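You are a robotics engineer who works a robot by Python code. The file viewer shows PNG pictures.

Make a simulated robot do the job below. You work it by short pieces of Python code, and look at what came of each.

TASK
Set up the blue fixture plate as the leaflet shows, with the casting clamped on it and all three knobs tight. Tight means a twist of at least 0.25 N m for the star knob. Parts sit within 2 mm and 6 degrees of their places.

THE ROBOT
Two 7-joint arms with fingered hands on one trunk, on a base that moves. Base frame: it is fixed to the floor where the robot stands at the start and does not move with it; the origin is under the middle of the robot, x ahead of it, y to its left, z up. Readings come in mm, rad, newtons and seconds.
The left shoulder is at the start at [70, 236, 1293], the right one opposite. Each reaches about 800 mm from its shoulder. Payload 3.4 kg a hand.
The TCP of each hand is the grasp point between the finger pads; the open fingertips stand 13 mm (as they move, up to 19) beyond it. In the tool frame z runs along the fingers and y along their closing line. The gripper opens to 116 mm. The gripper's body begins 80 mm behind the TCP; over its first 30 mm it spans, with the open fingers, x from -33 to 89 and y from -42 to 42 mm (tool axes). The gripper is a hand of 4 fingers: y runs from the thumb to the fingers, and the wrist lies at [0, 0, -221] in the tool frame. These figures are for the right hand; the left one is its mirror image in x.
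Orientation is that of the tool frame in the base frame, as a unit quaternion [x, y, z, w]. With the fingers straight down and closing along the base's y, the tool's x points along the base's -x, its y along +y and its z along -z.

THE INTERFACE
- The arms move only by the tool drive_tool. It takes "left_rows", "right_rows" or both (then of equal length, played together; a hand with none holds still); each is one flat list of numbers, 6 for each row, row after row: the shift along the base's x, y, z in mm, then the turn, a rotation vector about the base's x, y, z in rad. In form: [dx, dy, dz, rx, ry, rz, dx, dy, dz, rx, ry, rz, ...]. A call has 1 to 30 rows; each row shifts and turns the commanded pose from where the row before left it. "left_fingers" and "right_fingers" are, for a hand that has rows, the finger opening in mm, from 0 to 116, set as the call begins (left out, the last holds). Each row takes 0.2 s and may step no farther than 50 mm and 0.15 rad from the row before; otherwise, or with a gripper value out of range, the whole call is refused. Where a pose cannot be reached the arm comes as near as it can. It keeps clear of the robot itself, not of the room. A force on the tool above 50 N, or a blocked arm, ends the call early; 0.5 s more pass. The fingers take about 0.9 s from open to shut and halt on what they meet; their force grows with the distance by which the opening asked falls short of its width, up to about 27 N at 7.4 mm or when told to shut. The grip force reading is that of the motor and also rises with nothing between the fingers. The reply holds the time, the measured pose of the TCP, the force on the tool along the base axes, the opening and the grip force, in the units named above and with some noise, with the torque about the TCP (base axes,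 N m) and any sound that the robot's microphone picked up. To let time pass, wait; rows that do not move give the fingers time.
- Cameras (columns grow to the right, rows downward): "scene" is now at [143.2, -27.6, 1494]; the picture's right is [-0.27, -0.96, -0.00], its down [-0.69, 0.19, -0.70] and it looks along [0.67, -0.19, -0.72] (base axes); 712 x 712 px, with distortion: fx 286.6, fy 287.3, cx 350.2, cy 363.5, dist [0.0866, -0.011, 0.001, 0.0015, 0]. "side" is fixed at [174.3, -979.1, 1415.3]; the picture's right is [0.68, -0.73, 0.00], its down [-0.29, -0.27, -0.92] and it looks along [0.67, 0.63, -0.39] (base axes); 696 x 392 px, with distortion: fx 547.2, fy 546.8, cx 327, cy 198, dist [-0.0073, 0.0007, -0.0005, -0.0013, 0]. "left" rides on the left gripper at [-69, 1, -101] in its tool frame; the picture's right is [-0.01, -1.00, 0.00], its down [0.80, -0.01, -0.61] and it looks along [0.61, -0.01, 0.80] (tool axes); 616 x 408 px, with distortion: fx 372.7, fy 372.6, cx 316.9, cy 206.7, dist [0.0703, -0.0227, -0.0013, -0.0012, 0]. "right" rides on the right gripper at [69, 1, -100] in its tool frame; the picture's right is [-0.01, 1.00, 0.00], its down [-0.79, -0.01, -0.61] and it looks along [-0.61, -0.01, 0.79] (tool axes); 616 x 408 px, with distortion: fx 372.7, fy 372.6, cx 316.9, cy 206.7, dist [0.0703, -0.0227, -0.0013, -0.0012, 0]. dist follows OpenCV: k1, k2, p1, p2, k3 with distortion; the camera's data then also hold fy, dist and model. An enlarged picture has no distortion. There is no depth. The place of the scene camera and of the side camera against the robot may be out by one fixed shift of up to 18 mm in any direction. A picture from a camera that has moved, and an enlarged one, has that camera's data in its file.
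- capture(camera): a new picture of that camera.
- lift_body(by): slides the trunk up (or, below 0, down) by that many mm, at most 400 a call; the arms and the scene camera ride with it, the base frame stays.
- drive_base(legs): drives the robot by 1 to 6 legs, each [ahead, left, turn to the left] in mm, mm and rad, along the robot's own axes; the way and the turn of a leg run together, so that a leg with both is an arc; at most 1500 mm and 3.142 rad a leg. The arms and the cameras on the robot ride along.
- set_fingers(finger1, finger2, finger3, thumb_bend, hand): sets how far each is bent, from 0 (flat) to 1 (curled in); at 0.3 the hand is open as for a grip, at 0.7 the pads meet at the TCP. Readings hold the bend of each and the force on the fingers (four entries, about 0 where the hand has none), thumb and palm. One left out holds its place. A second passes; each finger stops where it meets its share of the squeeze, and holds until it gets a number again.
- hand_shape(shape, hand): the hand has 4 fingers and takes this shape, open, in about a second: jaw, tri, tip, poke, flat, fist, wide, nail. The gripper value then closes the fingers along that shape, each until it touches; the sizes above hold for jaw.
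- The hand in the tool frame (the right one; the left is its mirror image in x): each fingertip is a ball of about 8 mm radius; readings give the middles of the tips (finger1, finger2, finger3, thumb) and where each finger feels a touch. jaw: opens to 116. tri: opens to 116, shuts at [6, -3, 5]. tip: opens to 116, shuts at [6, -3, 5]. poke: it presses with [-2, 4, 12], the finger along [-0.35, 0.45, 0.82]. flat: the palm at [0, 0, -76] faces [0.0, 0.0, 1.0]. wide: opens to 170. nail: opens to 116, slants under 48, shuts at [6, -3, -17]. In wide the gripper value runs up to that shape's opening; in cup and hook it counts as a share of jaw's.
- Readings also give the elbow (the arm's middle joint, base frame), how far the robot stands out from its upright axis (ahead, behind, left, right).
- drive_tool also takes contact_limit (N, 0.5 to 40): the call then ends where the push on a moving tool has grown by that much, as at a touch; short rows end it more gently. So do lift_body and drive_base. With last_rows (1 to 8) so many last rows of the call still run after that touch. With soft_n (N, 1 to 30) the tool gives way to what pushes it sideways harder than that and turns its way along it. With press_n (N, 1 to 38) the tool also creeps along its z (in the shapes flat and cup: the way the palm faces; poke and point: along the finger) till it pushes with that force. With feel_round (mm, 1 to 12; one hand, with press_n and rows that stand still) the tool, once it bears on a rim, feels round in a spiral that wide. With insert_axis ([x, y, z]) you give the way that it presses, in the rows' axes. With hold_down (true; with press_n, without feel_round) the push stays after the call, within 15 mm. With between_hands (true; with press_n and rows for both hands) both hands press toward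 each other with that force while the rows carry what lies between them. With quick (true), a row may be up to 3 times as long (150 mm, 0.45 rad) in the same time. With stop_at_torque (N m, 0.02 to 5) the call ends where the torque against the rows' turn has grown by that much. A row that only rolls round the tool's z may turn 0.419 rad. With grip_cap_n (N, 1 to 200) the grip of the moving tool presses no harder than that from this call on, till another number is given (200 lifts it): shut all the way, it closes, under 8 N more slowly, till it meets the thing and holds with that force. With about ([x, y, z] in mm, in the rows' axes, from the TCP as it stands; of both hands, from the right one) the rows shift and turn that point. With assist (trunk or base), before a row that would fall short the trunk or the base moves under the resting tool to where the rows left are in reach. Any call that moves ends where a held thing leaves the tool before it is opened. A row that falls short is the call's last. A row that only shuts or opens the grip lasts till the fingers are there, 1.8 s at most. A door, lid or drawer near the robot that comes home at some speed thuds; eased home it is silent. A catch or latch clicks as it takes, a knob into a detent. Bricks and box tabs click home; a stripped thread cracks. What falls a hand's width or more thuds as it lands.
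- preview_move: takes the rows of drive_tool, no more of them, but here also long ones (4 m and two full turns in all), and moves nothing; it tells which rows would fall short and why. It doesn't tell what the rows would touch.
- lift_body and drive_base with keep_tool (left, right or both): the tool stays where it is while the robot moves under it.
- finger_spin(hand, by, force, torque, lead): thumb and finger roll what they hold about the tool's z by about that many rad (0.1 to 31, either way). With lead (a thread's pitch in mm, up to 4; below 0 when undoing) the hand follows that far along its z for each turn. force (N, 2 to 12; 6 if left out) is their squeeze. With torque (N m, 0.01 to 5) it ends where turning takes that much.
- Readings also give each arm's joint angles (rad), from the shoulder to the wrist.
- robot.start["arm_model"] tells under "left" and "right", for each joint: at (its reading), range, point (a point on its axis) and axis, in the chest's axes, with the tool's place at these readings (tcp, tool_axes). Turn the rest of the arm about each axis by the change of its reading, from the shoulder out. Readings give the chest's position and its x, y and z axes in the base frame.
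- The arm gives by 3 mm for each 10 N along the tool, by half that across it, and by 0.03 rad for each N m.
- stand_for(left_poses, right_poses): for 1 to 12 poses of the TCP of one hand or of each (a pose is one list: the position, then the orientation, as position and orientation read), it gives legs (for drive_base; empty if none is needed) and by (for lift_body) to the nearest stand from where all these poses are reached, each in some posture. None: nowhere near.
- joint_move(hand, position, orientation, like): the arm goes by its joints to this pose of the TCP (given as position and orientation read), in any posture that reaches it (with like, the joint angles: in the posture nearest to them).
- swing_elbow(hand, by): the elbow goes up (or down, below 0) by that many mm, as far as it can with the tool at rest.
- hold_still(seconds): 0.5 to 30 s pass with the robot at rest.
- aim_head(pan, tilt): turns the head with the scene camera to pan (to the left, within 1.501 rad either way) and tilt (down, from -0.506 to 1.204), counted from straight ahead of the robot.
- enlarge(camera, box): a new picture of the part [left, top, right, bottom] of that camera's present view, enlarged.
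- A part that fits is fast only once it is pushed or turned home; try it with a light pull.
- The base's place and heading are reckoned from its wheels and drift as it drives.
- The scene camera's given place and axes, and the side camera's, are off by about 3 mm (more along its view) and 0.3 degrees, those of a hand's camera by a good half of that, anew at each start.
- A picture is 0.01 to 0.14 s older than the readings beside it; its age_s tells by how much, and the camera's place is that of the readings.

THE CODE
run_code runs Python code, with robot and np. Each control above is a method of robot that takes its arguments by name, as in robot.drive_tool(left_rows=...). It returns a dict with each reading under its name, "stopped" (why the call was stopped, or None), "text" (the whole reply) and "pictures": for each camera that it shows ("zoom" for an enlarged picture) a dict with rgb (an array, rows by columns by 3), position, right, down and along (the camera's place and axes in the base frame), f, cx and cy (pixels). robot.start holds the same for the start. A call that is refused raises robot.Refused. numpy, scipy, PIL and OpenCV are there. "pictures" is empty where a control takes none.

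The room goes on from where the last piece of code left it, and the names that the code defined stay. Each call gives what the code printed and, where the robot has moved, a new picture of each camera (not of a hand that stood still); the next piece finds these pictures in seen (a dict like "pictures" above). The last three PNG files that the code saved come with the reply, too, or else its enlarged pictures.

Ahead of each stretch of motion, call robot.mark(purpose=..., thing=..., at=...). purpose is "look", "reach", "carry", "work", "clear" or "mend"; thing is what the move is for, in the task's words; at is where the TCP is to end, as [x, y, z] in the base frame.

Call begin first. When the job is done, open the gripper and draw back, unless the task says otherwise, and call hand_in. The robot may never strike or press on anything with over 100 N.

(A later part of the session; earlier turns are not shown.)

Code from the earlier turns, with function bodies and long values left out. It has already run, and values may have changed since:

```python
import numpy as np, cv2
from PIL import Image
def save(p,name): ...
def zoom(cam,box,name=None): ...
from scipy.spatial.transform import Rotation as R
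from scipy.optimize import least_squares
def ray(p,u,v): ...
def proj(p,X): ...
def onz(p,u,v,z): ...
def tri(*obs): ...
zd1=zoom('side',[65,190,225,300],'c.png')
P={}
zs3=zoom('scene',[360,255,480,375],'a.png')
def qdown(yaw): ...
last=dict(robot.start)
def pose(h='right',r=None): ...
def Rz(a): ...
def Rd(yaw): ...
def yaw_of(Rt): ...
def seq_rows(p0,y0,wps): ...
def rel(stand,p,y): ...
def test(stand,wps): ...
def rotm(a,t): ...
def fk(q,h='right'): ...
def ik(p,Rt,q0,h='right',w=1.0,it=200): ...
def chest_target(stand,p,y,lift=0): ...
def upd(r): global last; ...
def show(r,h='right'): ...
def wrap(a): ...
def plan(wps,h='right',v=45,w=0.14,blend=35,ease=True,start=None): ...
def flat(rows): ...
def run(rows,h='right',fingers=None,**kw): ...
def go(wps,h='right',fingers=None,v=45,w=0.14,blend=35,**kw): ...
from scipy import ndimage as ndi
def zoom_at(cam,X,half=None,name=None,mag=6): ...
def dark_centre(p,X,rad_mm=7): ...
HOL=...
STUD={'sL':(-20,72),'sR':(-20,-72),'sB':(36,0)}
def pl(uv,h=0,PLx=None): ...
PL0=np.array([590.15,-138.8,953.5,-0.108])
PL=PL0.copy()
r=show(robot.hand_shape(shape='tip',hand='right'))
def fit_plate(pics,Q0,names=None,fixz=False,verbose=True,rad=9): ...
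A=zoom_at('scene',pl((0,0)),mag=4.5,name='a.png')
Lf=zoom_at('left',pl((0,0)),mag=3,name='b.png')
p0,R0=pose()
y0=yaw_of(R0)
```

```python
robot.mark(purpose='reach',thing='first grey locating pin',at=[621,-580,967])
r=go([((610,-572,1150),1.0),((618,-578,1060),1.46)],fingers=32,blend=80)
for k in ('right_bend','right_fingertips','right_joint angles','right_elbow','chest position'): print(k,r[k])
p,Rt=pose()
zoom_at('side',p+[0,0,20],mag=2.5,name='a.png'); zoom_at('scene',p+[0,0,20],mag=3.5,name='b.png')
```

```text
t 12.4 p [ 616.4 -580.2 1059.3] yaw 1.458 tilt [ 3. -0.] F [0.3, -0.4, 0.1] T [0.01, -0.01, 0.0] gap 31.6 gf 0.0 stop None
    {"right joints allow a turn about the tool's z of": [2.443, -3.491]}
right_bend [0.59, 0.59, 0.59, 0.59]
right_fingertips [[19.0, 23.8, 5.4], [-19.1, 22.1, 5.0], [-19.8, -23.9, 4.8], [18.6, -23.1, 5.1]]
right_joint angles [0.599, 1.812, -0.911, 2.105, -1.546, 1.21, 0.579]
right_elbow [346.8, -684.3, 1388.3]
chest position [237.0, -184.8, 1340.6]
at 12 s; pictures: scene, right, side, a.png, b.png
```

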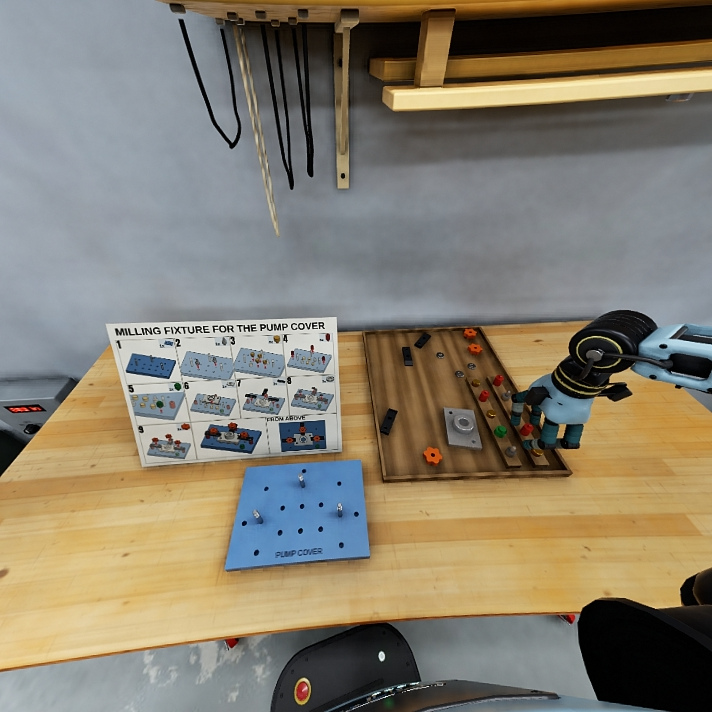

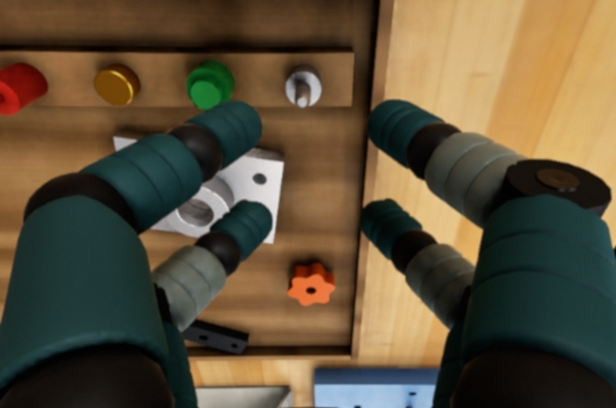

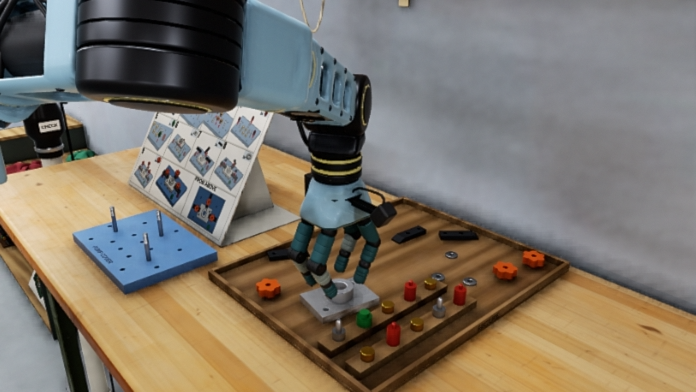

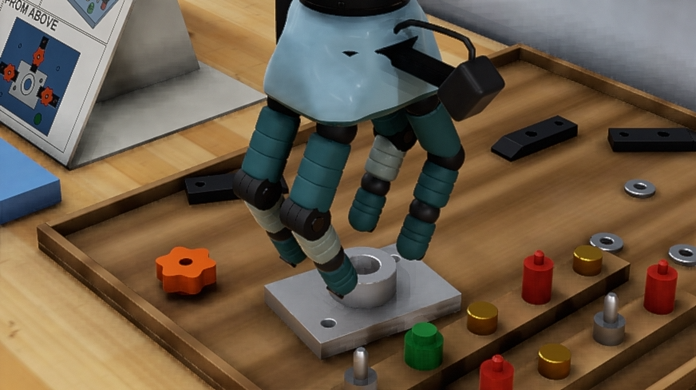

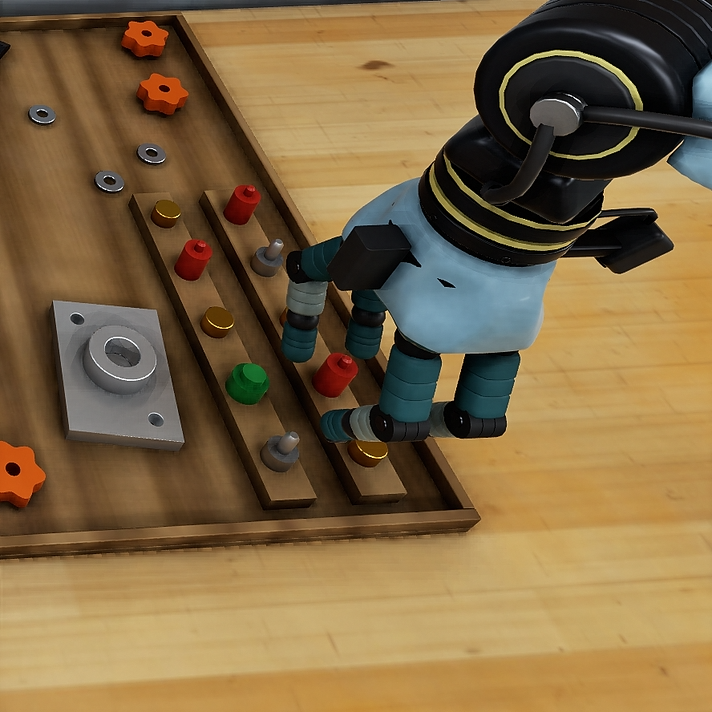

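```python
pr=robot.capture(camera='right'); upd(pr); pr=pr['pictures']['right']
p,Rt=pose()
def on_tool_x(pic,u,v,x):
    o,d=ray(pic,u,v); o=Rt.inv().apply(o-p); d=Rt.inv().apply(d); return o+d*(x-o[0])/d[0]
for n,uv,x in [('f1 tip',(395,128),19),('f1 dj',(435,150),19),('f1 disc',(557,180),31),('th tip',(236,128),19),('th dj',(195,148),19),('th mj',(80,215),19),('f2 tip',(383,220),-19),('f2 dj',(415,250),-19),('f3 dj',(220,250),-19),('f3 tip',(250,220),-19)]:
    print(n,on_tool_x(pr,*uv,x))
Z=zoom_at('side',p+[0,0,35],mag=4,name='a.png')
im=Z['rgb'].copy()
for t in last['right_fingertips']:
    u,v=proj(Z,p+Rt.apply(t))[0]; cv2.circle(im,(int(u),int(v)),int(8*Z['f']/np.linalg.norm(p-Z['position'])),(255,255,0),1)
Image.fromarray(cv2.resize(im,None,fx=1.5,fy=1.5,interpolation=cv2.INTER_CUBIC)).save('a.png')
im=pr['rgb'].copy()
for t in last['right_fingertips']:
    X=p+Rt.apply(t); u,v=proj(pr,X)[0]; cv2.circle(im,(int(u),int(v)),int(8*pr['f']/np.linalg.norm(X-pr['position'])),(255,255,0),1)
Image.fromarray(cv2.resize(im,None,fx=1.5,fy=1.5,interpolation=cv2.INTER_CUBIC)).save('b.png')
zr=zoom('right',[180,40,340,146],'c.png')
```

```text
f1 tip [19.   22.52  1.43]
f1 dj [ 19.    30.86 -12.12]
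f1 disc [ 31.    41.31 -45.15]
th tip [ 19.   -24.64   2.39]
th dj [ 19.   -33.64  -9.83]
th mj [ 19.   -49.76 -38.66]
f2 tip [-19.    23.25   4.79]
f2 dj [-19.    31.55 -10.94]
f3 dj [-19.   -33.24 -10.15]
f3 tip [-19.   -25.5    5.45]
at 12 s; pictures: a.png, b.png, c.png
```

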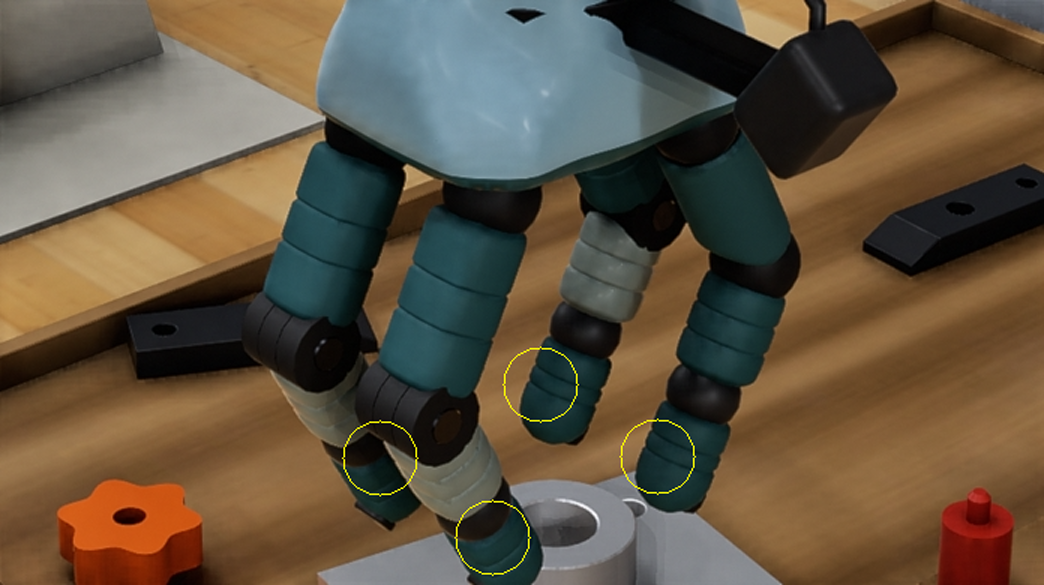

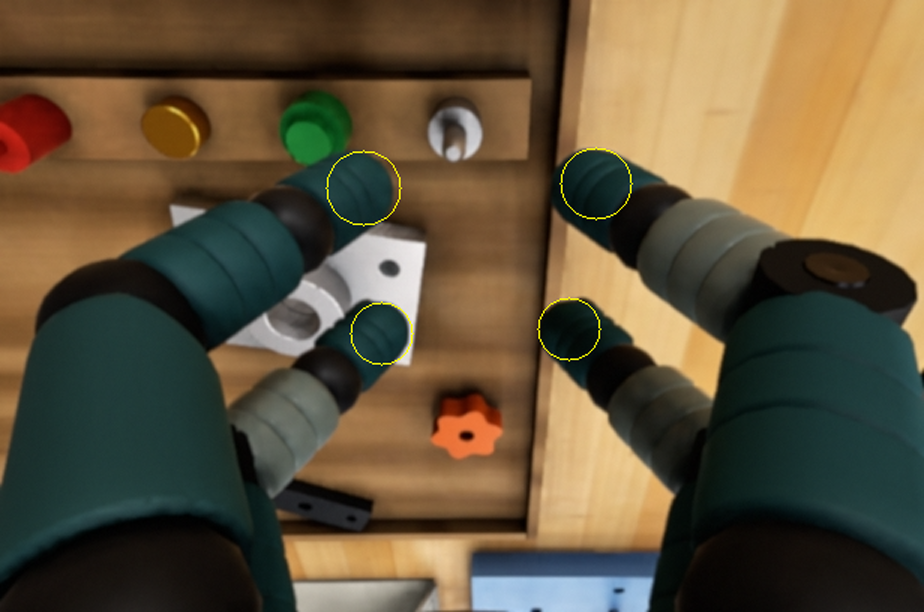

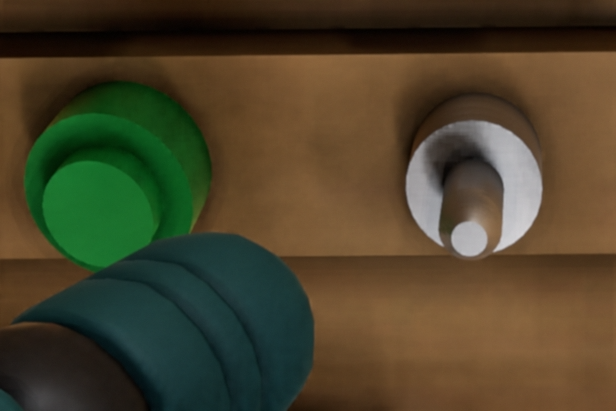

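```python
def finger_spheres(gap,gap_idle):
    S=[]
    for x,g in ((19,gap),(-19,gap_idle)):
        d=(g-32)/2
        ch=np.array([[24+d,5,8.3],[32.5+d*0.95,-11,8.8],[40+d*0.8,-26,10.3],[47+d*0.65,-41,12.5],[30,-80,12.5]])
        for s in (1,-1):
            for i in range(len(ch)-1):
                for t in np.linspace(0,1,6,endpoint=False):
                    c=ch[i]*(1-t)+ch[i+1]*t; S.append([x,s*c[0],c[1],c[2]])
    return np.array(S)
def clear(pinch,Rt,obst,gaps=((26,26),(18,11)),pin_tool=(19,0,5)):
    best=(1e9,None)
    for g in gaps:
        S=finger_spheres(*g); W=np.array(pinch)+Rt.apply(S[:,:3]-pin_tool)
        for n,(x,y,r,top) in obst.items():
            dr=np.hypot(W[:,0]-x,W[:,1]-y)-r; dz=W[:,2]-top
            d=np.where((dr>0)&(dz>0),np.hypot(dr,dz),np.maximum(dr,dz))-S[:,3]
            if d.min()<best[0]: best=(d.min(),n)
    return best
def add_pin(ob,n,xy,kind,z0=0):
    for i,(r,h) in enumerate({'grey':[(9,12),(4,30)],'brass':[(9,12)],'red':[(9,24.5),(3,32.5)],'green':[(11,14),(7,21)],'stud':[(4,51.5)]}[kind]): ob[n+'_%d'%i]=(xy[0],xy[1],r,z0+h)
def best_yaws(xy,h,ob,gaps,off=0.0,lo=0.5,hi=4.6,tilt=0):
    ys=np.arange(lo,hi,0.04); c=[clear([xy[0],xy[1],h],Rd(y-off)*R.from_rotvec([0,tilt,0]),ob,gaps) for y in ys]
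    v=np.array([a[0] for a in c]); out=[]
    for i in range(len(ys)):
        if v[i]>=v[max(0,i-4):i+5].max()-1e-6 and v[i]>0.5 and (not out or ys[i]-out[-1][0]>0.25): out.append((round(float(ys[i]),2),round(float(v[i]),1)))
    return out,round(float(v.max()),1)
print((Rd(0)*R.from_rotvec([0,0.3,0])).apply([1,0,0]))
def study(order,tilt=0):
    ob={}
    for n,uv in STUD.items(): add_pin(ob,n,uv,'stud')
    for n,k in order:
        h={'grey':9.5,'brass':9.5,'red':17,'green':10}[k]; D=22 if k=='green' else 18
        print(n,k,best_yaws(HOL[n],h,ob,((D+8,D+8),(D,D-7)),off=-0.105,lo=0.3,hi=6.6,tilt=tilt))
        add_pin(ob,n,HOL[n],k)
order=[('f1','grey'),('b3','grey'),('b2','brass'),('b1','brass'),('f3','brass'),('f2','brass'),('hL','red'),('hB','red'),('hR','red'),('hFR','green')]
study(order); print(); study(order,-0.35)
```

```text
[-0.96  0.    0.3 ]
f1 grey ([(0.94, 0.8), (2.06, 3.1), (3.82, 27.7), (4.38, 25.3), (4.98, 10.6), (6.14, 3.1)], 27.7)
b3 grey ([(0.66, 6.1), (1.86, 3.0), (3.02, 2.7), (4.1, 1.6)], 6.1)
b2 brass ([(0.78, 0.9), (2.3, 3.4), (3.62, 2.1)], 3.4)
b1 brass ([(1.98, 1.3), (5.58, 0.9)], 1.3)
f3 brass ([(2.1, 7.9), (2.7, 16.7), (4.02, 3.2), (5.1, 1.0)], 16.7)
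f2 brass ([(2.5, 2.6), (3.58, 2.8)], 2.8)
hL red ([(1.46, 22.1), (3.7, 5.8), (4.62, 3.1), (5.5, 6.0)], 22.1)
hB red ([(0.3, 15.8), (2.14, 6.0), (3.02, 3.0), (3.94, 5.9), (6.18, 22.2)], 22.2)
hR red ([(0.58, 5.9), (1.46, 3.2), (2.34, 5.6), (4.62, 22.0)], 22.0)
hFR green ([(1.98, 6.4), (3.34, 18.3), (4.14, 4.7)], 18.3)

f1 grey ([(0.94, 1.6), (2.38, 2.3), (4.18, 26.4), (5.82, 2.3)], 26.4)
b3 grey ([(0.66, 7.9), (4.1, 2.3), (5.5, 2.2)], 7.9)
b2 brass ([(1.26, 1.5), (2.3, 2.9), (3.54, 2.6)], 2.9)
b1 brass ([(0.58, 1.9), (1.98, 1.8), (5.54, 4.0)], 4.0)
f3 brass ([(1.22, 1.7), (2.5, 10.8), (3.7, 2.5), (5.1, 1.7)], 10.8)
f2 brass ([(0.46, 0.8), (2.5, 0.6), (3.78, 2.8), (4.06, 2.2), (5.1, 2.2), (5.38, 2.4)], 2.8)
hL red ([(1.46, 22.0), (3.46, 1.1), (4.62, 2.0), (5.78, 1.1)], 22.0)
hB red ([(0.3, 13.2), (1.86, 1.0), (3.02, 1.9), (4.18, 1.0), (6.18, 22.0)], 22.0)
hR red ([(0.3, 1.2), (1.46, 2.2), (2.62, 1.3), (4.62, 21.8), (6.58, 1.2)], 21.8)
hFR green ([(1.34, 2.7), (2.26, 2.9), (3.26, 12.9)], 12.9)
at 12 s; pictures: none, as the robot has not moved
```

```python
import itertools
base_ob={}
for n,uv in STUD.items(): add_pin(base_ob,n,uv,'stud')
add_pin(base_ob,'f1',HOL['f1'],'grey'); add_pin(base_ob,'b3',HOL['b3'],'grey')
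cache={}
def cl(n,prev,tilt):
    key=(n,frozenset(prev),tilt)
    if key not in cache:
        ob=dict(base_ob)
        for m in prev: add_pin(ob,m,HOL[m],'brass')
        cache[key]=best_yaws(HOL[n],9.5,ob,((25,25),(18,5)),off=-0.105,lo=0.5,hi=6.0,tilt=tilt)
    return cache[key]
for tilt in (0,-0.25):
    res=[]
    for o in itertools.permutations(['b1','b2','f2','f3']):
        v=[cl(n,o[:i],tilt)[1] for i,n in enumerate(o)]; res.append((min(v),sum(v),o,v))
    res.sort(reverse=True)
    for x in res[:3]: print(tilt,x)
    o=res[0][2]
    for i,n in enumerate(o): print('   ',n,cl(n,o[:i],tilt))
# hand camera: grey pin
print('grey body top',[onz(zr,474,188,z) for z in (965.5,971)],'dia px',137, 'dist',18*zr['f']/137)
o,d=ray(zr,474,188); print(o+d*18*zr['f']/137/np.dot(d,zr['along']))
o,d=ray(zr,101,212); print('green top',o+d*14*zr['f']/118/np.dot(d,zr['along']))
print(tri((zr,469,239),(zoom_at('side',(624,-583,975),name='a.png'),348,168)))
```

```text
0 (2.3, 26.2, ('b1', 'b2', 'f3', 'f2'), [4.0, 2.3, 17.0, 2.9])
0 (2.3, 15.8, ('b1', 'b2', 'f2', 'f3'), [4.0, 2.3, 6.4, 3.1])
0 (0.4, 23.5, ('f3', 'f2', 'b2', 'b1'), [18.5, 2.9, 1.7, 0.4])
    b1 ([(4.22, 2.4), (5.38, 4.0)], 4.0)
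    b2 ([(3.62, 2.3)], 2.3)
    f3 ([(2.7, 17.0), (4.02, 3.1)], 17.0)
    f2 ([(2.5, 2.8), (3.58, 2.9)], 2.9)
-0.25 (2.2, 19.0, ('b1', 'b2', 'f2', 'f3'), [5.0, 2.2, 7.3, 4.5])
-0.25 (2.0, 24.1, ('f3', 'b1', 'b2', 'f2'), [14.9, 5.0, 2.2, 2.0])
-0.25 (2.0, 24.1, ('b1', 'f3', 'b2', 'f2'), [5.0, 14.9, 2.2, 2.0])
    b1 ([(0.58, 1.0), (5.38, 5.0)], 5.0)
    b2 ([(2.38, 2.2), (3.58, 1.6)], 2.2)
    f2 ([(2.54, 2.9), (3.9, 7.3), (5.26, 1.6)], 7.3)
    f3 ([(2.46, 4.5), (3.78, 3.1)], 4.5)
grey body top [array([ 624.64, -578.23,  965.5 ]), array([ 624.19, -580.2 ,  971.  ])] dia px 137 dist 190.57664233576642
[ 624.08 -580.69  972.37]
green top [ 666.79 -590.39  992.34]
(array([ 626.11, -578.92,  979.5 ]), [2.3, 2.3])
at 12 s; pictures: a.png
```

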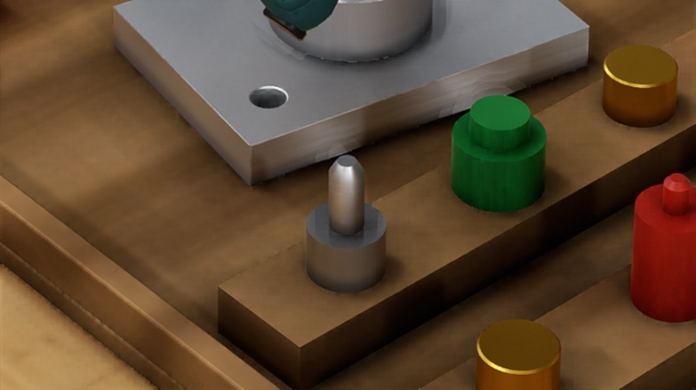

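```python
def circ(C,r,n=72,N=None):
    a=np.linspace(0,2*np.pi,n,endpoint=False); P_=np.stack([r*np.cos(a),r*np.sin(a),0*a],1)
    if N is not None:
        N=np.array(N,float)/np.linalg.norm(N); ax=np.cross([0,0,1],N); P_=R.from_rotvec(ax/max(np.linalg.norm(ax),1e-9)*np.arccos(np.clip(N[2],-1,1))).apply(P_)
    return np.array(C,float)+P_
def edge_pts(p,C,r,smm,N=None,sig=1.0):
    g=ndi.gaussian_filter(np.sqrt(p['rgb'].astype(float))*16,(sig,sig,0)); H,W=g.shape[:2]
    uv=proj(p,circ(C,r,N=N)); t=np.roll(uv,-1,0)-np.roll(uv,1,0); nrm=np.stack([t[:,1],-t[:,0]],1); nrm/=np.linalg.norm(nrm,axis=1)[:,None]
    sc=p['f']/np.dot(np.array(C)-p['position'],p['along']); S=max(2.5,smm*sc); ss=np.arange(-S,S+.01,0.25)
    pts=uv[:,None]+ss[None,:,None]*nrm[:,None]
    val=np.stack([ndi.map_coordinates(g[:,:,c],[pts[...,1],pts[...,0]],order=1,mode='nearest') for c in range(3)],-1)
    gr=np.linalg.norm(np.gradient(val,axis=1),axis=2)*4
    k=(gr*np.exp(-0.5*(ss/(S*1.0))**2)).argmax(1); idx=np.arange(len(uv)); e=pts[idx,k]; st=gr[idx,k]
    ok=(k>0)&(k<len(ss)-1)&(st>1.5)&(e[:,0]>2)&(e[:,0]<W-3)&(e[:,1]>2)&(e[:,1]<H-3)
    return e,nrm,ok,sc
def fit_circle(p,C,r,free='xy',smm=(2.0,1.0,0.5,0.4),N=None,draw=None,mask=None):
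    x=np.r_[np.array(C,float),r]; fi=['xyzr'.index(c) for c in free]
    for s_ in smm:
        e,nrm,ok,sc=edge_pts(p,x[:3],x[3],s_,N)
        if mask is not None: ok=ok&mask(e)
        def res(v):
            y=x.copy(); y[fi]=v; return (((proj(p,circ(y[:3],y[3],N=N))-e)*nrm).sum(1)/sc)[ok]
        if ok.sum()<8: return None
        s=least_squares(res,x[fi],loss='cauchy',f_scale=max(0.08,s_*0.25)); x[fi]=s.x
    q=float((np.abs(s.fun)<max(0.2,0.7/sc)).sum()/72)
    if draw is not None:
        for u,v in proj(p,circ(x[:3],x[3],36,N=N)): cv2.circle(draw,(int(round(u)),int(round(v))),1,(0,255,255),-1)
    return x,round(q,2)
def ppix(p,u,v): return u,v
out=[]
for n,uv,z,rad in [('grey1',(303,88),971.5,9),('brass1',(115,85),971.5,9),('ch2',(260,179),959,4.3),('knobA',(311,291),966,4)]:
    X=onz(pr,*uv,z); Z=zoom_at('right',X,mag=5); im=Z['rgb'].copy()
    f=fit_circle(Z,X,rad,'xyr',draw=im); print(n,X,f,P[n]); out.append(im)
    P[n+'_obs']=(Z,proj(Z,f[0][:3])[0])
Image.fromarray(np.vstack([np.hstack(out[:2]),np.hstack(out[2:])])).save('a.png')
W0={'grey1':np.r_[P['grey1'][:2],965.5],'brass1':P['brass1'],'ch2':P['ch2'],'knobA':P['knobA']}
def T(x,X): return Rz(x[3]).apply(np.array(X)-PL0[:3])+PL0[:3]+x[:3]
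s=least_squares(lambda x:np.concatenate([(proj(P[n+'_obs'][0],T(x,W0[n]))[0]-P[n+'_obs'][1])/9 for n in W0]),np.zeros(4)); print(s.x[:3],s.x[3],s.fun); print(T(s.x,W0['grey1']))
```

```text
grey1 [ 624.25 -581.02  971.5 ] (array([ 624.22, -580.25,  971.5 ,    9.02]), 0.96) [ 624.24 -582.98  982.57]
brass1 [ 717.23 -592.86  971.5 ] (array([ 718.77, -591.23,  971.5 ,    8.89]), 0.92) [ 719.22 -592.56  965.49]
ch2 [ 661.21 -521.8   959.  ] (array([ 661.55, -521.72,  959.  ,    4.56]), 0.97) [ 661.99 -524.26  953.09]
knobA [ 641.99 -417.73  966.  ] (array([ 642.02, -418.27,  966.  ,    4.16]), 1.0) [ 642.42 -420.31  960.42]
[1.08 2.29 6.06] -0.0032862592787540217 [ 0.3  -0.61  0.2   0.59 -0.32 -0.26 -0.38  0.34]
[ 623.86 -580.8   971.56]
at 12 s; pictures: a.png
```

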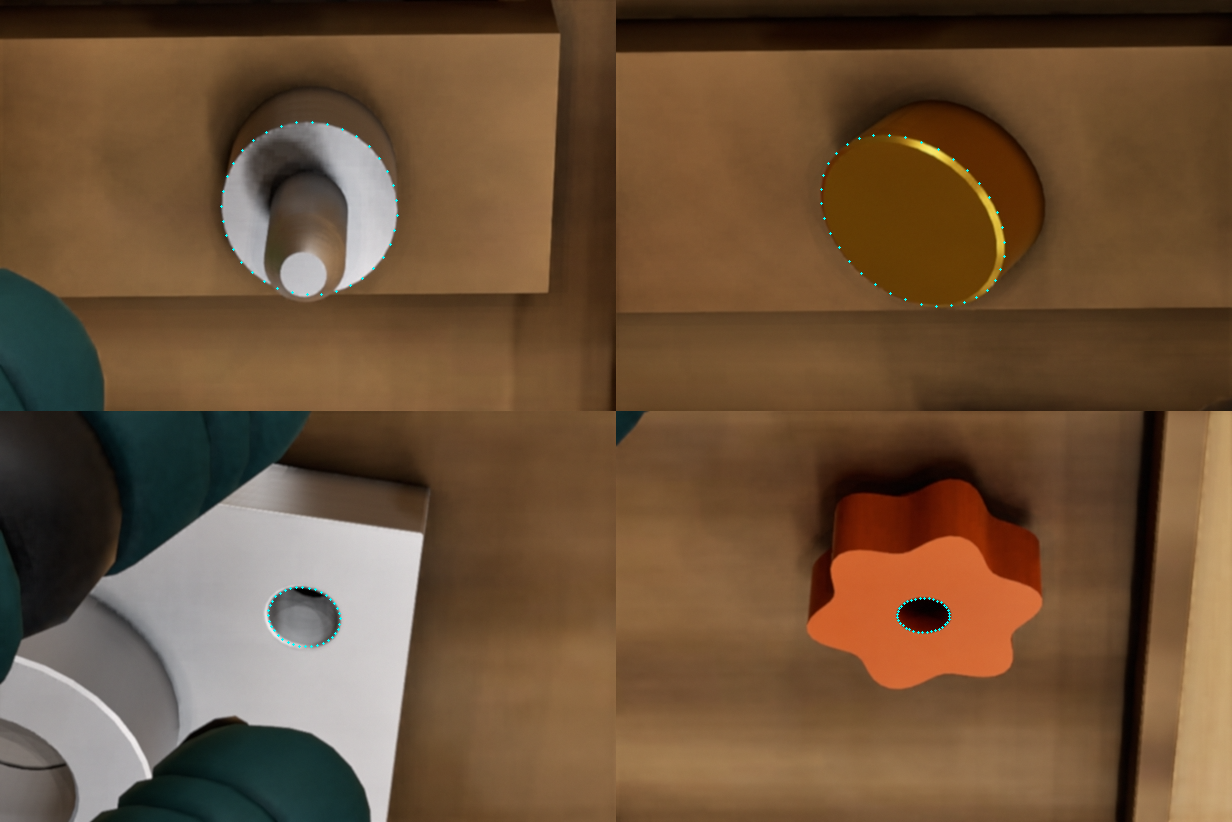

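```python
print('tray wall',tri((zs3,265,645),(zd1,573,283)))
CAMOFF=np.array([0,1.1,0.0])
def hz(X,name=None,mag=5):
    """hand-camera zoom at X, with corrected camera place"""
    Z=zoom_at('right',X,mag=mag,name=name); Z=dict(Z)
    r=robot.capture(camera='right')
    # tool frame from the camera axes
    Rc=np.array([Z['right'],Z['down'],Z['along']]).T@CAM_T.T
    Z['position']=np.array(Z['position'])+Rc@CAMOFF
    Z['Rt']=R.from_matrix(Rc); Z['tcp']=np.array(Z['position'])-Rc@(CAM_P+CAMOFF)
    return Z
p,Rt=pose()
print(robot.capture(camera='right').keys())
CAM_T=Rt.inv().as_matrix()@np.array([pr['right'],pr['down'],pr['along']]).T; CAM_P=Rt.inv().apply(pr['position']-p); print(CAM_T.round(4).tolist(),CAM_P)
PIN=np.array([19,0,5.])
def tcp_for(X,yaw,off=None):
    Rt=yaw if isinstance(yaw,R) else Rd(yaw)
    return np.array(X,float)-Rt.apply(PIN if off is None else off)
OFF=np.array([0.3,2.3,6.0,-0.003])
RACK={n:np.r_[T(OFF,P[n])[:2]] for n in ['grey1','green','brass1','red1','brass2','brass3','red2','brass4','grey2','red3']}
def rack_ob(skip):
    ob={'boss':(*T(OFF,P['cast'])[:2],20,977.5)}
    for n,xy in RACK.items():
        if n not in skip: add_pin(ob,n,xy,n.rstrip('1234'),959.5)
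    return ob
print(best_yaws(RACK['grey1'],969,rack_ob(['grey1']),((30,30),(18,5)),lo=0,hi=4.8), clear([*RACK['grey1'],968],Rd(1.46),rack_ob(['grey1']),((30,30),(18,5))))
r=go([(tcp_for([623.1,-580.2,995],1.46),1.46)],v=35)
Z=hz([623.1,-580.2,971.5],mag=2.5); im=Z['rgb'].copy()
print(fit_circle(Z,[623.1,-580.2,971.5],9,'xyr',draw=im),fit_circle(Z,[623.1,-580.2,971.5],9,'xyz')); Image.fromarray(im).save('a.png')
zoom_at('side',(624,-583,985),name='b.png',mag=5)
```

```text
tray wall (array([ 614.49, -305.29,  951.43]), [0.2, 0.2])
dict_keys(['stopped', 'text', 'taken', 'pictures'])
[[-0.0096, -0.7939, -0.608], [1.0, -0.0088, -0.0044], [-0.0018, -0.6081, 0.7939]] [  68.12   -0.28 -100.61]
([(1.04, 5.5), (2.4, 18.7), (3.36, 12.8), (4.64, 0.9)], 18.7) (np.float64(0.3710757292605269), 'green_1')
t 13.6 p [ 625.5 -560.  1000.6] yaw 1.458 tilt [-4.  4.] F [-0.2, -0.1, -0.7] T [0.01, 0.01, -0.03] gap 31.6 gf 0.0 stop None
    {"right joints allow a turn about the tool's z of": [2.269, -3.665]}
(array([ 623.29, -579.59,  971.5 ,    9.03]), 0.92) (array([ 623.27, -579.73,  971.86,    9.  ]), 0.92)
at 14 s; pictures: scene, right, side, a.png, b.png
```

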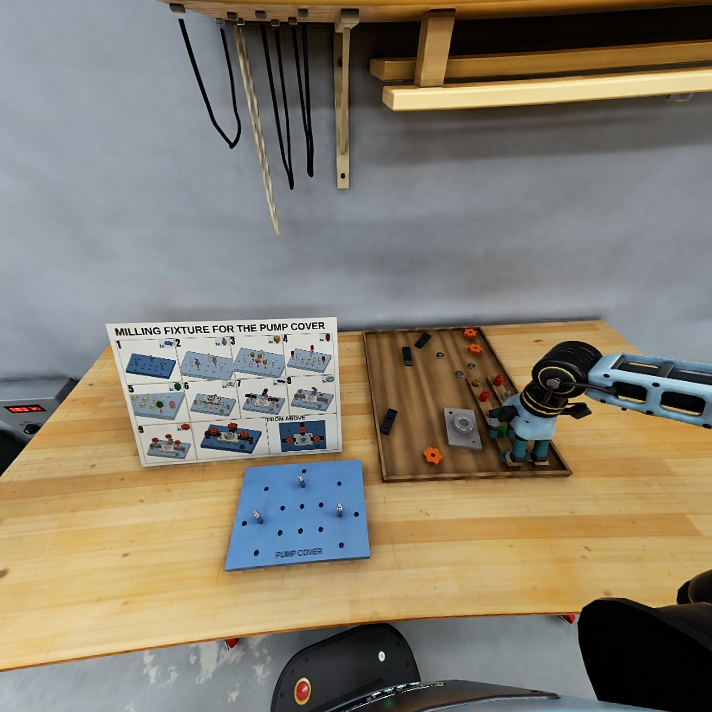

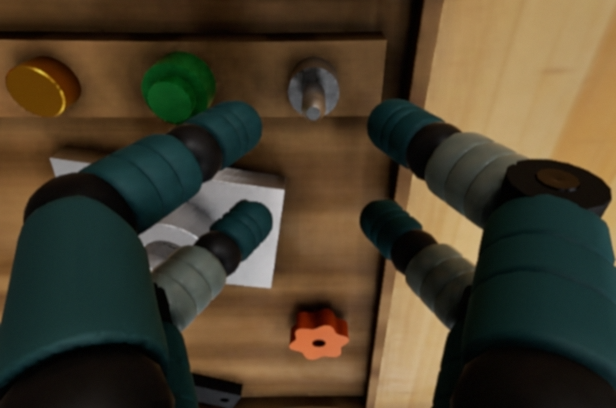

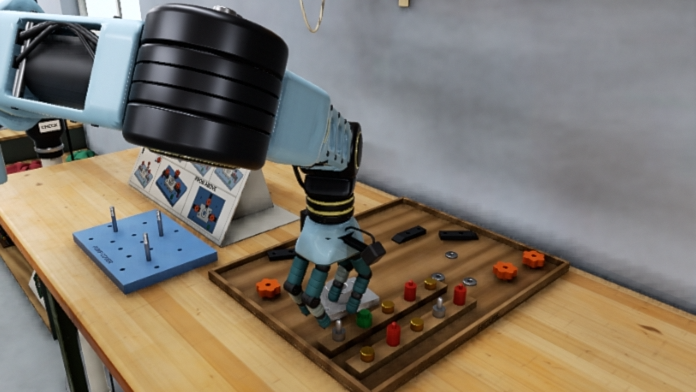

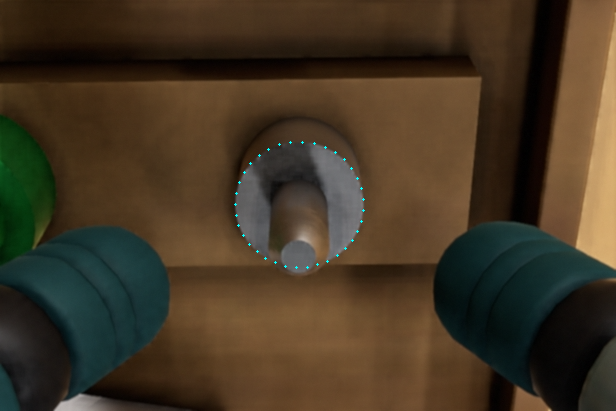

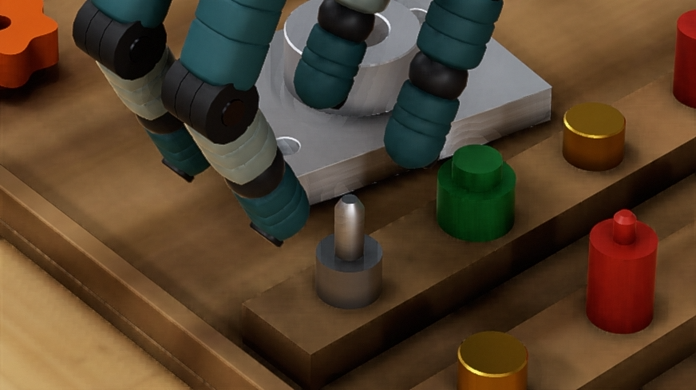

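```python
def plan_pt(wps,off=PIN,v=45,w=0.14,blend=35,ease=True):
    p,Rt=pose(); X=p+Rt.apply(off)
    rows=plan(wps,'right',v,w,blend,ease,start=(X,Rt)); out=rows.copy()
    for i,r_ in enumerate(rows):
        Rn=R.from_rotvec(r_[3:])*Rt; out[i,:3]=r_[:3]-Rn.apply(off)+Rt.apply(off); Rt=Rn
    return out
def gop(wps,off=PIN,fingers=None,v=44,w=0.14,blend=35,ease=True,**kw):
    return run(plan_pt(wps,off,v,w,blend,ease),'right',fingers,**kw)
def pt(off=PIN):
    p,Rt=pose(); return p+Rt.apply(off)
X=np.array([623.3,-579.7])
r=gop([([*X,992],2.35),([*X,975],2.35)],blend=8,v=30)
print(pt())
Z=hz([*X,971.5],mag=2.5); im=Z['rgb'].copy()
f=fit_circle(Z,[*X,971.5],9,'xyz',draw=im); print(f, 'tool',Z['Rt'].inv().apply(f[0][:3]-Z['tcp'])); Image.fromarray(im).save('a.png')
zoom_at('side',(624,-583,975),name='b.png',mag=5)
```

```text
t 15.9 p [ 610.6 -567.2  980.1] yaw 2.353 tilt [7. 1.] F [-0.3, -0.6, 0.6] T [0.01, -0.01, -0.01] gap 31.6 gf 0.0 stop None
    {"right joints allow a turn about the tool's z of": [3.142, -2.793]}
[ 624.03 -580.67  975.18]
(array([ 623.39, -579.4 ,  971.81,    9.  ]), 0.86) tool [18.73 -0.15  8.87]
at 16 s; pictures: scene, right, side, a.png, b.png
```

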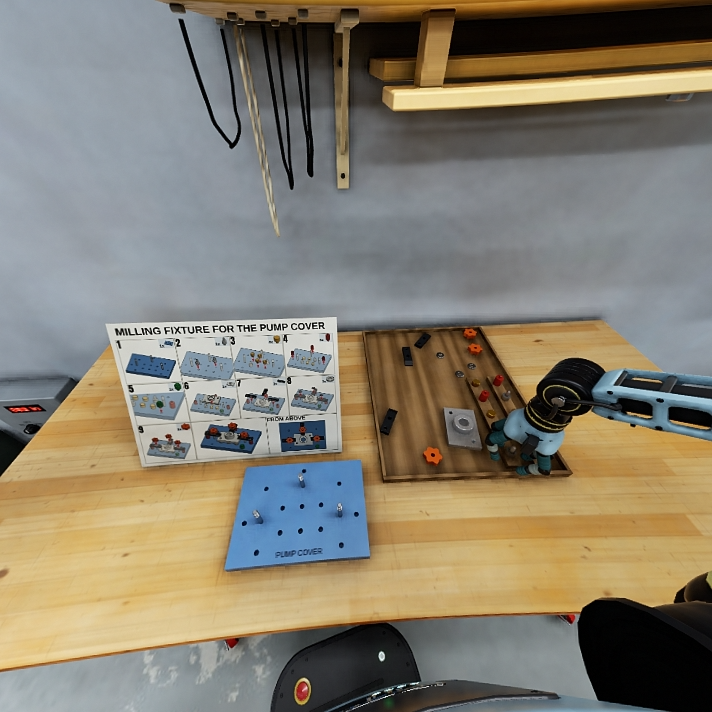

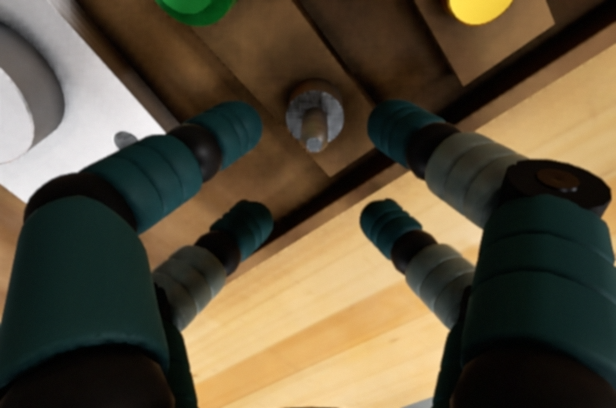

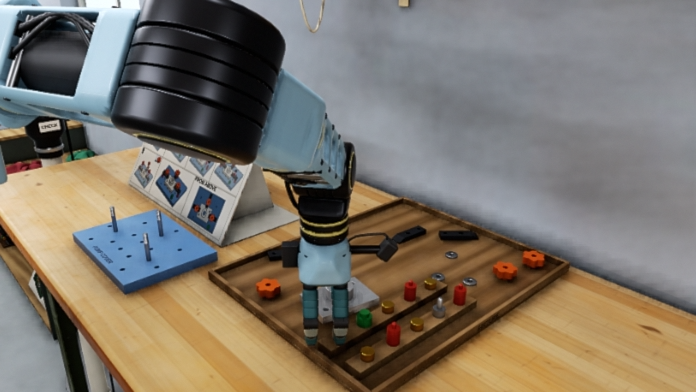

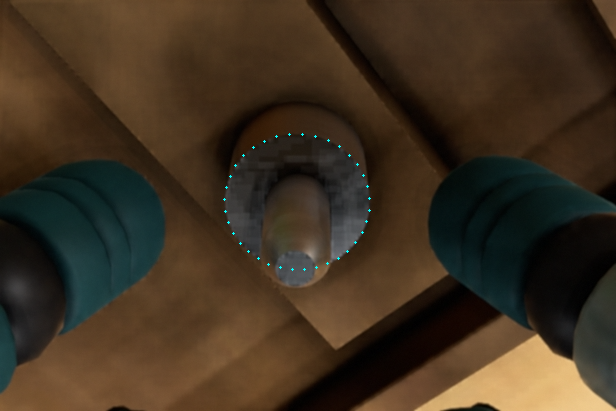

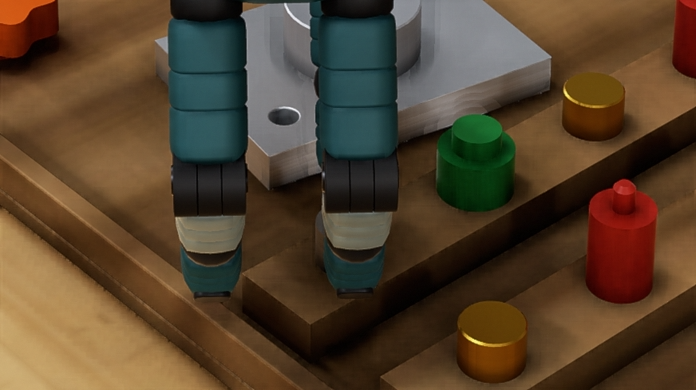

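```python
def rel_move(d,n=1,fingers=None,rot=0.0,**kw):
    d=np.array(d,float)
    return run([np.r_[d/n,0,0,rot/n]]*n,'right',fingers,**kw)
def tips(): print('tips',np.array(last['right_fingertips']).tolist(),'ff',last['right_finger forces'],'bend',last['right_bend'])
Rt=Z['Rt']; d=Rt.apply([18.73-19,-0.15,0])+[0,0,-7.0]
r=rel_move(d,2,contact_limit=3)
r=rel_move([0,0,0],1,fingers=8,grip_cap_n=20); tips(); print(r['text'][-900:])
Z=hz([*X,971.5],mag=2.5); im=Z['rgb'].copy()
f=fit_circle(Z,[*X,971.8],9,'xyz',draw=im); print(f, 'tool',Z['Rt'].inv().apply(f[0][:3]-Z['tcp'])); Image.fromarray(im).save('a.png')
zoom_at('side',(624,-583,975),name='b.png',mag=5)
```

```text
t 16.8 p [ 611.3 -566.3  973. ] yaw 2.351 tilt [7. 1.] F [0.6, -0.7, 0.2] T [-0.03, 0.0, -0.01] gap 31.6 gf 0.0 stop None
    {"right joints allow a turn about the tool's z of": [3.142, -2.793]}
t 17.9 p [ 611.2 -566.1  972.8] yaw 2.351 tilt [7. 1.] F [0.2, 0.0, 0.4] T [0.01, 0.05, 0.02] gap 15.6 gf 20.1 stop None
    {'left_mean force': [0.02, 0.1, 0.32], 'right_mean force': [-0.24, 0.05, -0.11], 'right_touch': [[17.4, 7.8, 5.0], None, None, [19.1, -8.5, 3.3]], "right joints allow a turn about the tool's z of": [3.142, -2.793]}
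tips [[18.4, 13.5, 4.3], [-19.0, 3.4, 0.2], [-17.8, -6.0, 1.7], [19.4, -14.6, 3.1]] ff [18.4, 0.0, 0.1, 0.1, 18.3, 0.0] bend [0.67, 0.73, 0.72, 0.64]
0.003, -0.002]
right_wrist_force: [0.2, 0.0, 0.4]
right_mean force: [-0.24, 0.05, -0.11]
right_wrist_torque: [0.01, 0.05, 0.02]
right_finger_gap: 15.6
right_finger_force: 20.1
right_shape: tip
right_bend: [0.67, 0.73, 0.72, 0.64]
right_finger forces: [18.4, 0.0, 0.1, 0.1, 18.3, 0.0]
right_fingertips: [[18.4, 13.5, 4.3], [-19.0, 3.4, 0.2], [-17.8, -6.0, 1.7], [19.4, -14.6, 3.1]]
right_touch: [[17.4, 7.8, 5.0], -, -, [19.1, -8.5, 3.3]]
right_joint angles: [0.445, 1.66, -0.984, 2.049, -1.765, 1.051, -0.209]
right_elbow: [369.6, -682.7, 1350.9]
right joints allow a turn about the tool's z of: [3.142, -2.793]
trunk travel left (down, up): [-847.0, 93.0]
robot x, y, heading: [234.7, -183.1, 0.103]
stands out: [411.0, 263.0, 572.0, 573.0]
chest position: [237.1, -184.8, 1340.6]
chest axes: [[0.9945, 0.1046, -0.0013], [-0.1046, 0.9945, 0.0001], [0.0013, 0.0, 1.0]]
head pan, tilt: [-0.272, 0.794]
(array([ 624.2 , -581.1 ,  973.33,    9.  ]), 0.82) tool [19.76 -0.28 -0.45]
at 18 s; pictures: scene, right, side, a.png, b.png
```

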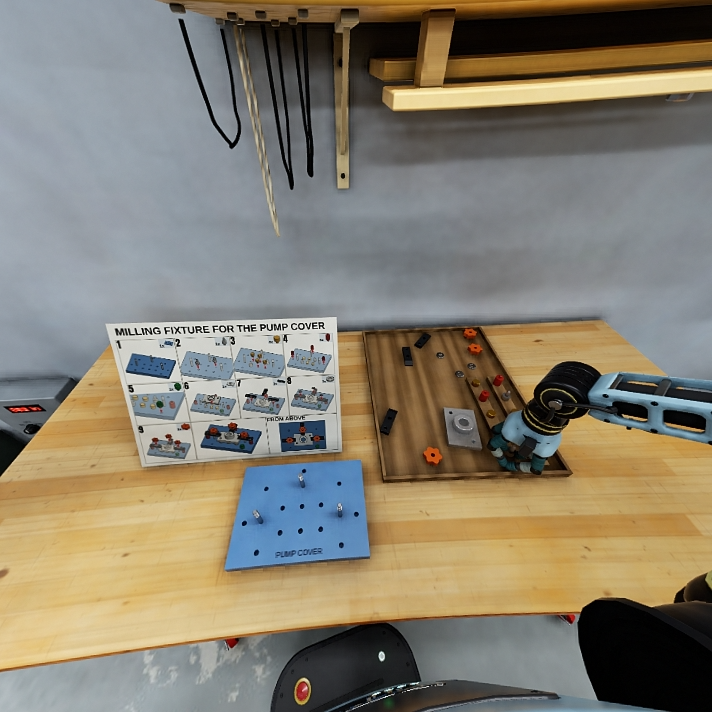

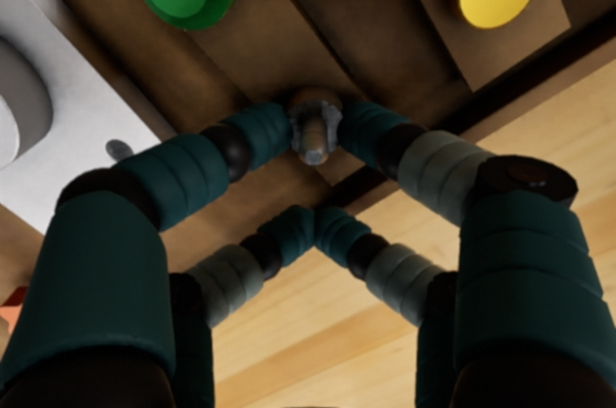

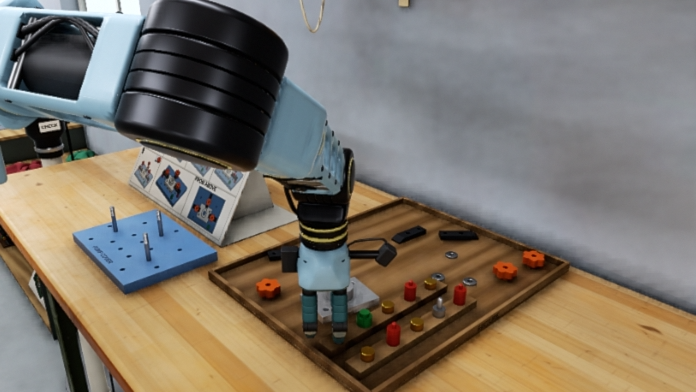

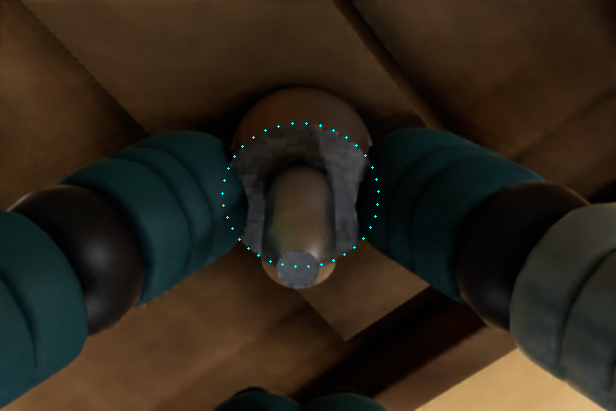

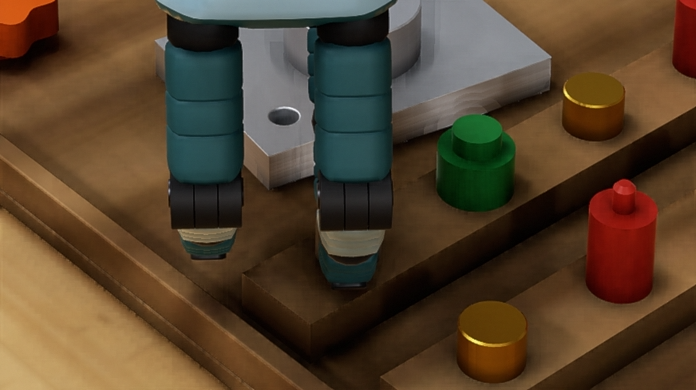

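```python
PL=np.array([589.0,-136.3,959.8,-0.108])
H=pl(HOL['f1']); X0=pt()
robot.mark(purpose='carry',thing='first grey locating pin to its hole in the plate',at=[float(v) for v in tcp_for(H+[0,0,9],3.8)])
r=rel_move([0,0,16],2); tips()
r=gop([([X0[0],X0[1],1045],2.35),([H[0],H[1],1055],3.8),([H[0],H[1],1010],3.8)],blend=40); tips()
Z=hz(pt(),mag=1.6,name='a.png')
zoom_at('side',pt(),name='b.png'); zoom_at('left',pt(),name='c.png',mag=5)
```

```text
t 18.8 p [ 610.5 -566.6  990.2] yaw 2.356 tilt [10. -2.] F [-0.1, 0.1, -0.9] T [0.02, 0.01, 0.01] gap 15.6 gf 20.1 stop None
    {'right_touch': [[17.5, 8.9, 3.6], None, None, [19.6, -9.4, 4.3]], "right joints allow a turn about the tool's z of": [3.142, -2.793]}
tips [[18.4, 13.5, 4.3], [-19.0, 3.4, 0.2], [-17.8, -6.0, 1.7], [19.4, -14.6, 3.1]] ff [18.3, 0.0, 0.0, 0.0, 18.2, 0.0] bend [0.67, 0.73, 0.72, 0.64]
t 23.1 p [ 537.  -108.  1015.8] yaw -2.488 tilt [ 1. -4.] F [0.0, -0.2, -0.7] T [-0.02, 0.0, 0.0] gap 15.6 gf 19.9 stop None
    {'right_touch': [[18.1, 8.4, 4.6], None, None, [19.2, -9.0, 3.1]], "right joints allow a turn about the tool's z of": [3.665, -2.618]}
tips [[18.4, 13.5, 4.3], [-19.0, 3.4, 0.2], [-17.8, -6.0, 1.7], [19.4, -14.6, 3.1]] ff [17.7, 0.0, 0.0, 0.1, 17.7, 0.0] bend [0.67, 0.73, 0.72, 0.64]
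at 23 s; pictures: scene, right, side, a.png, b.png, c.png
```

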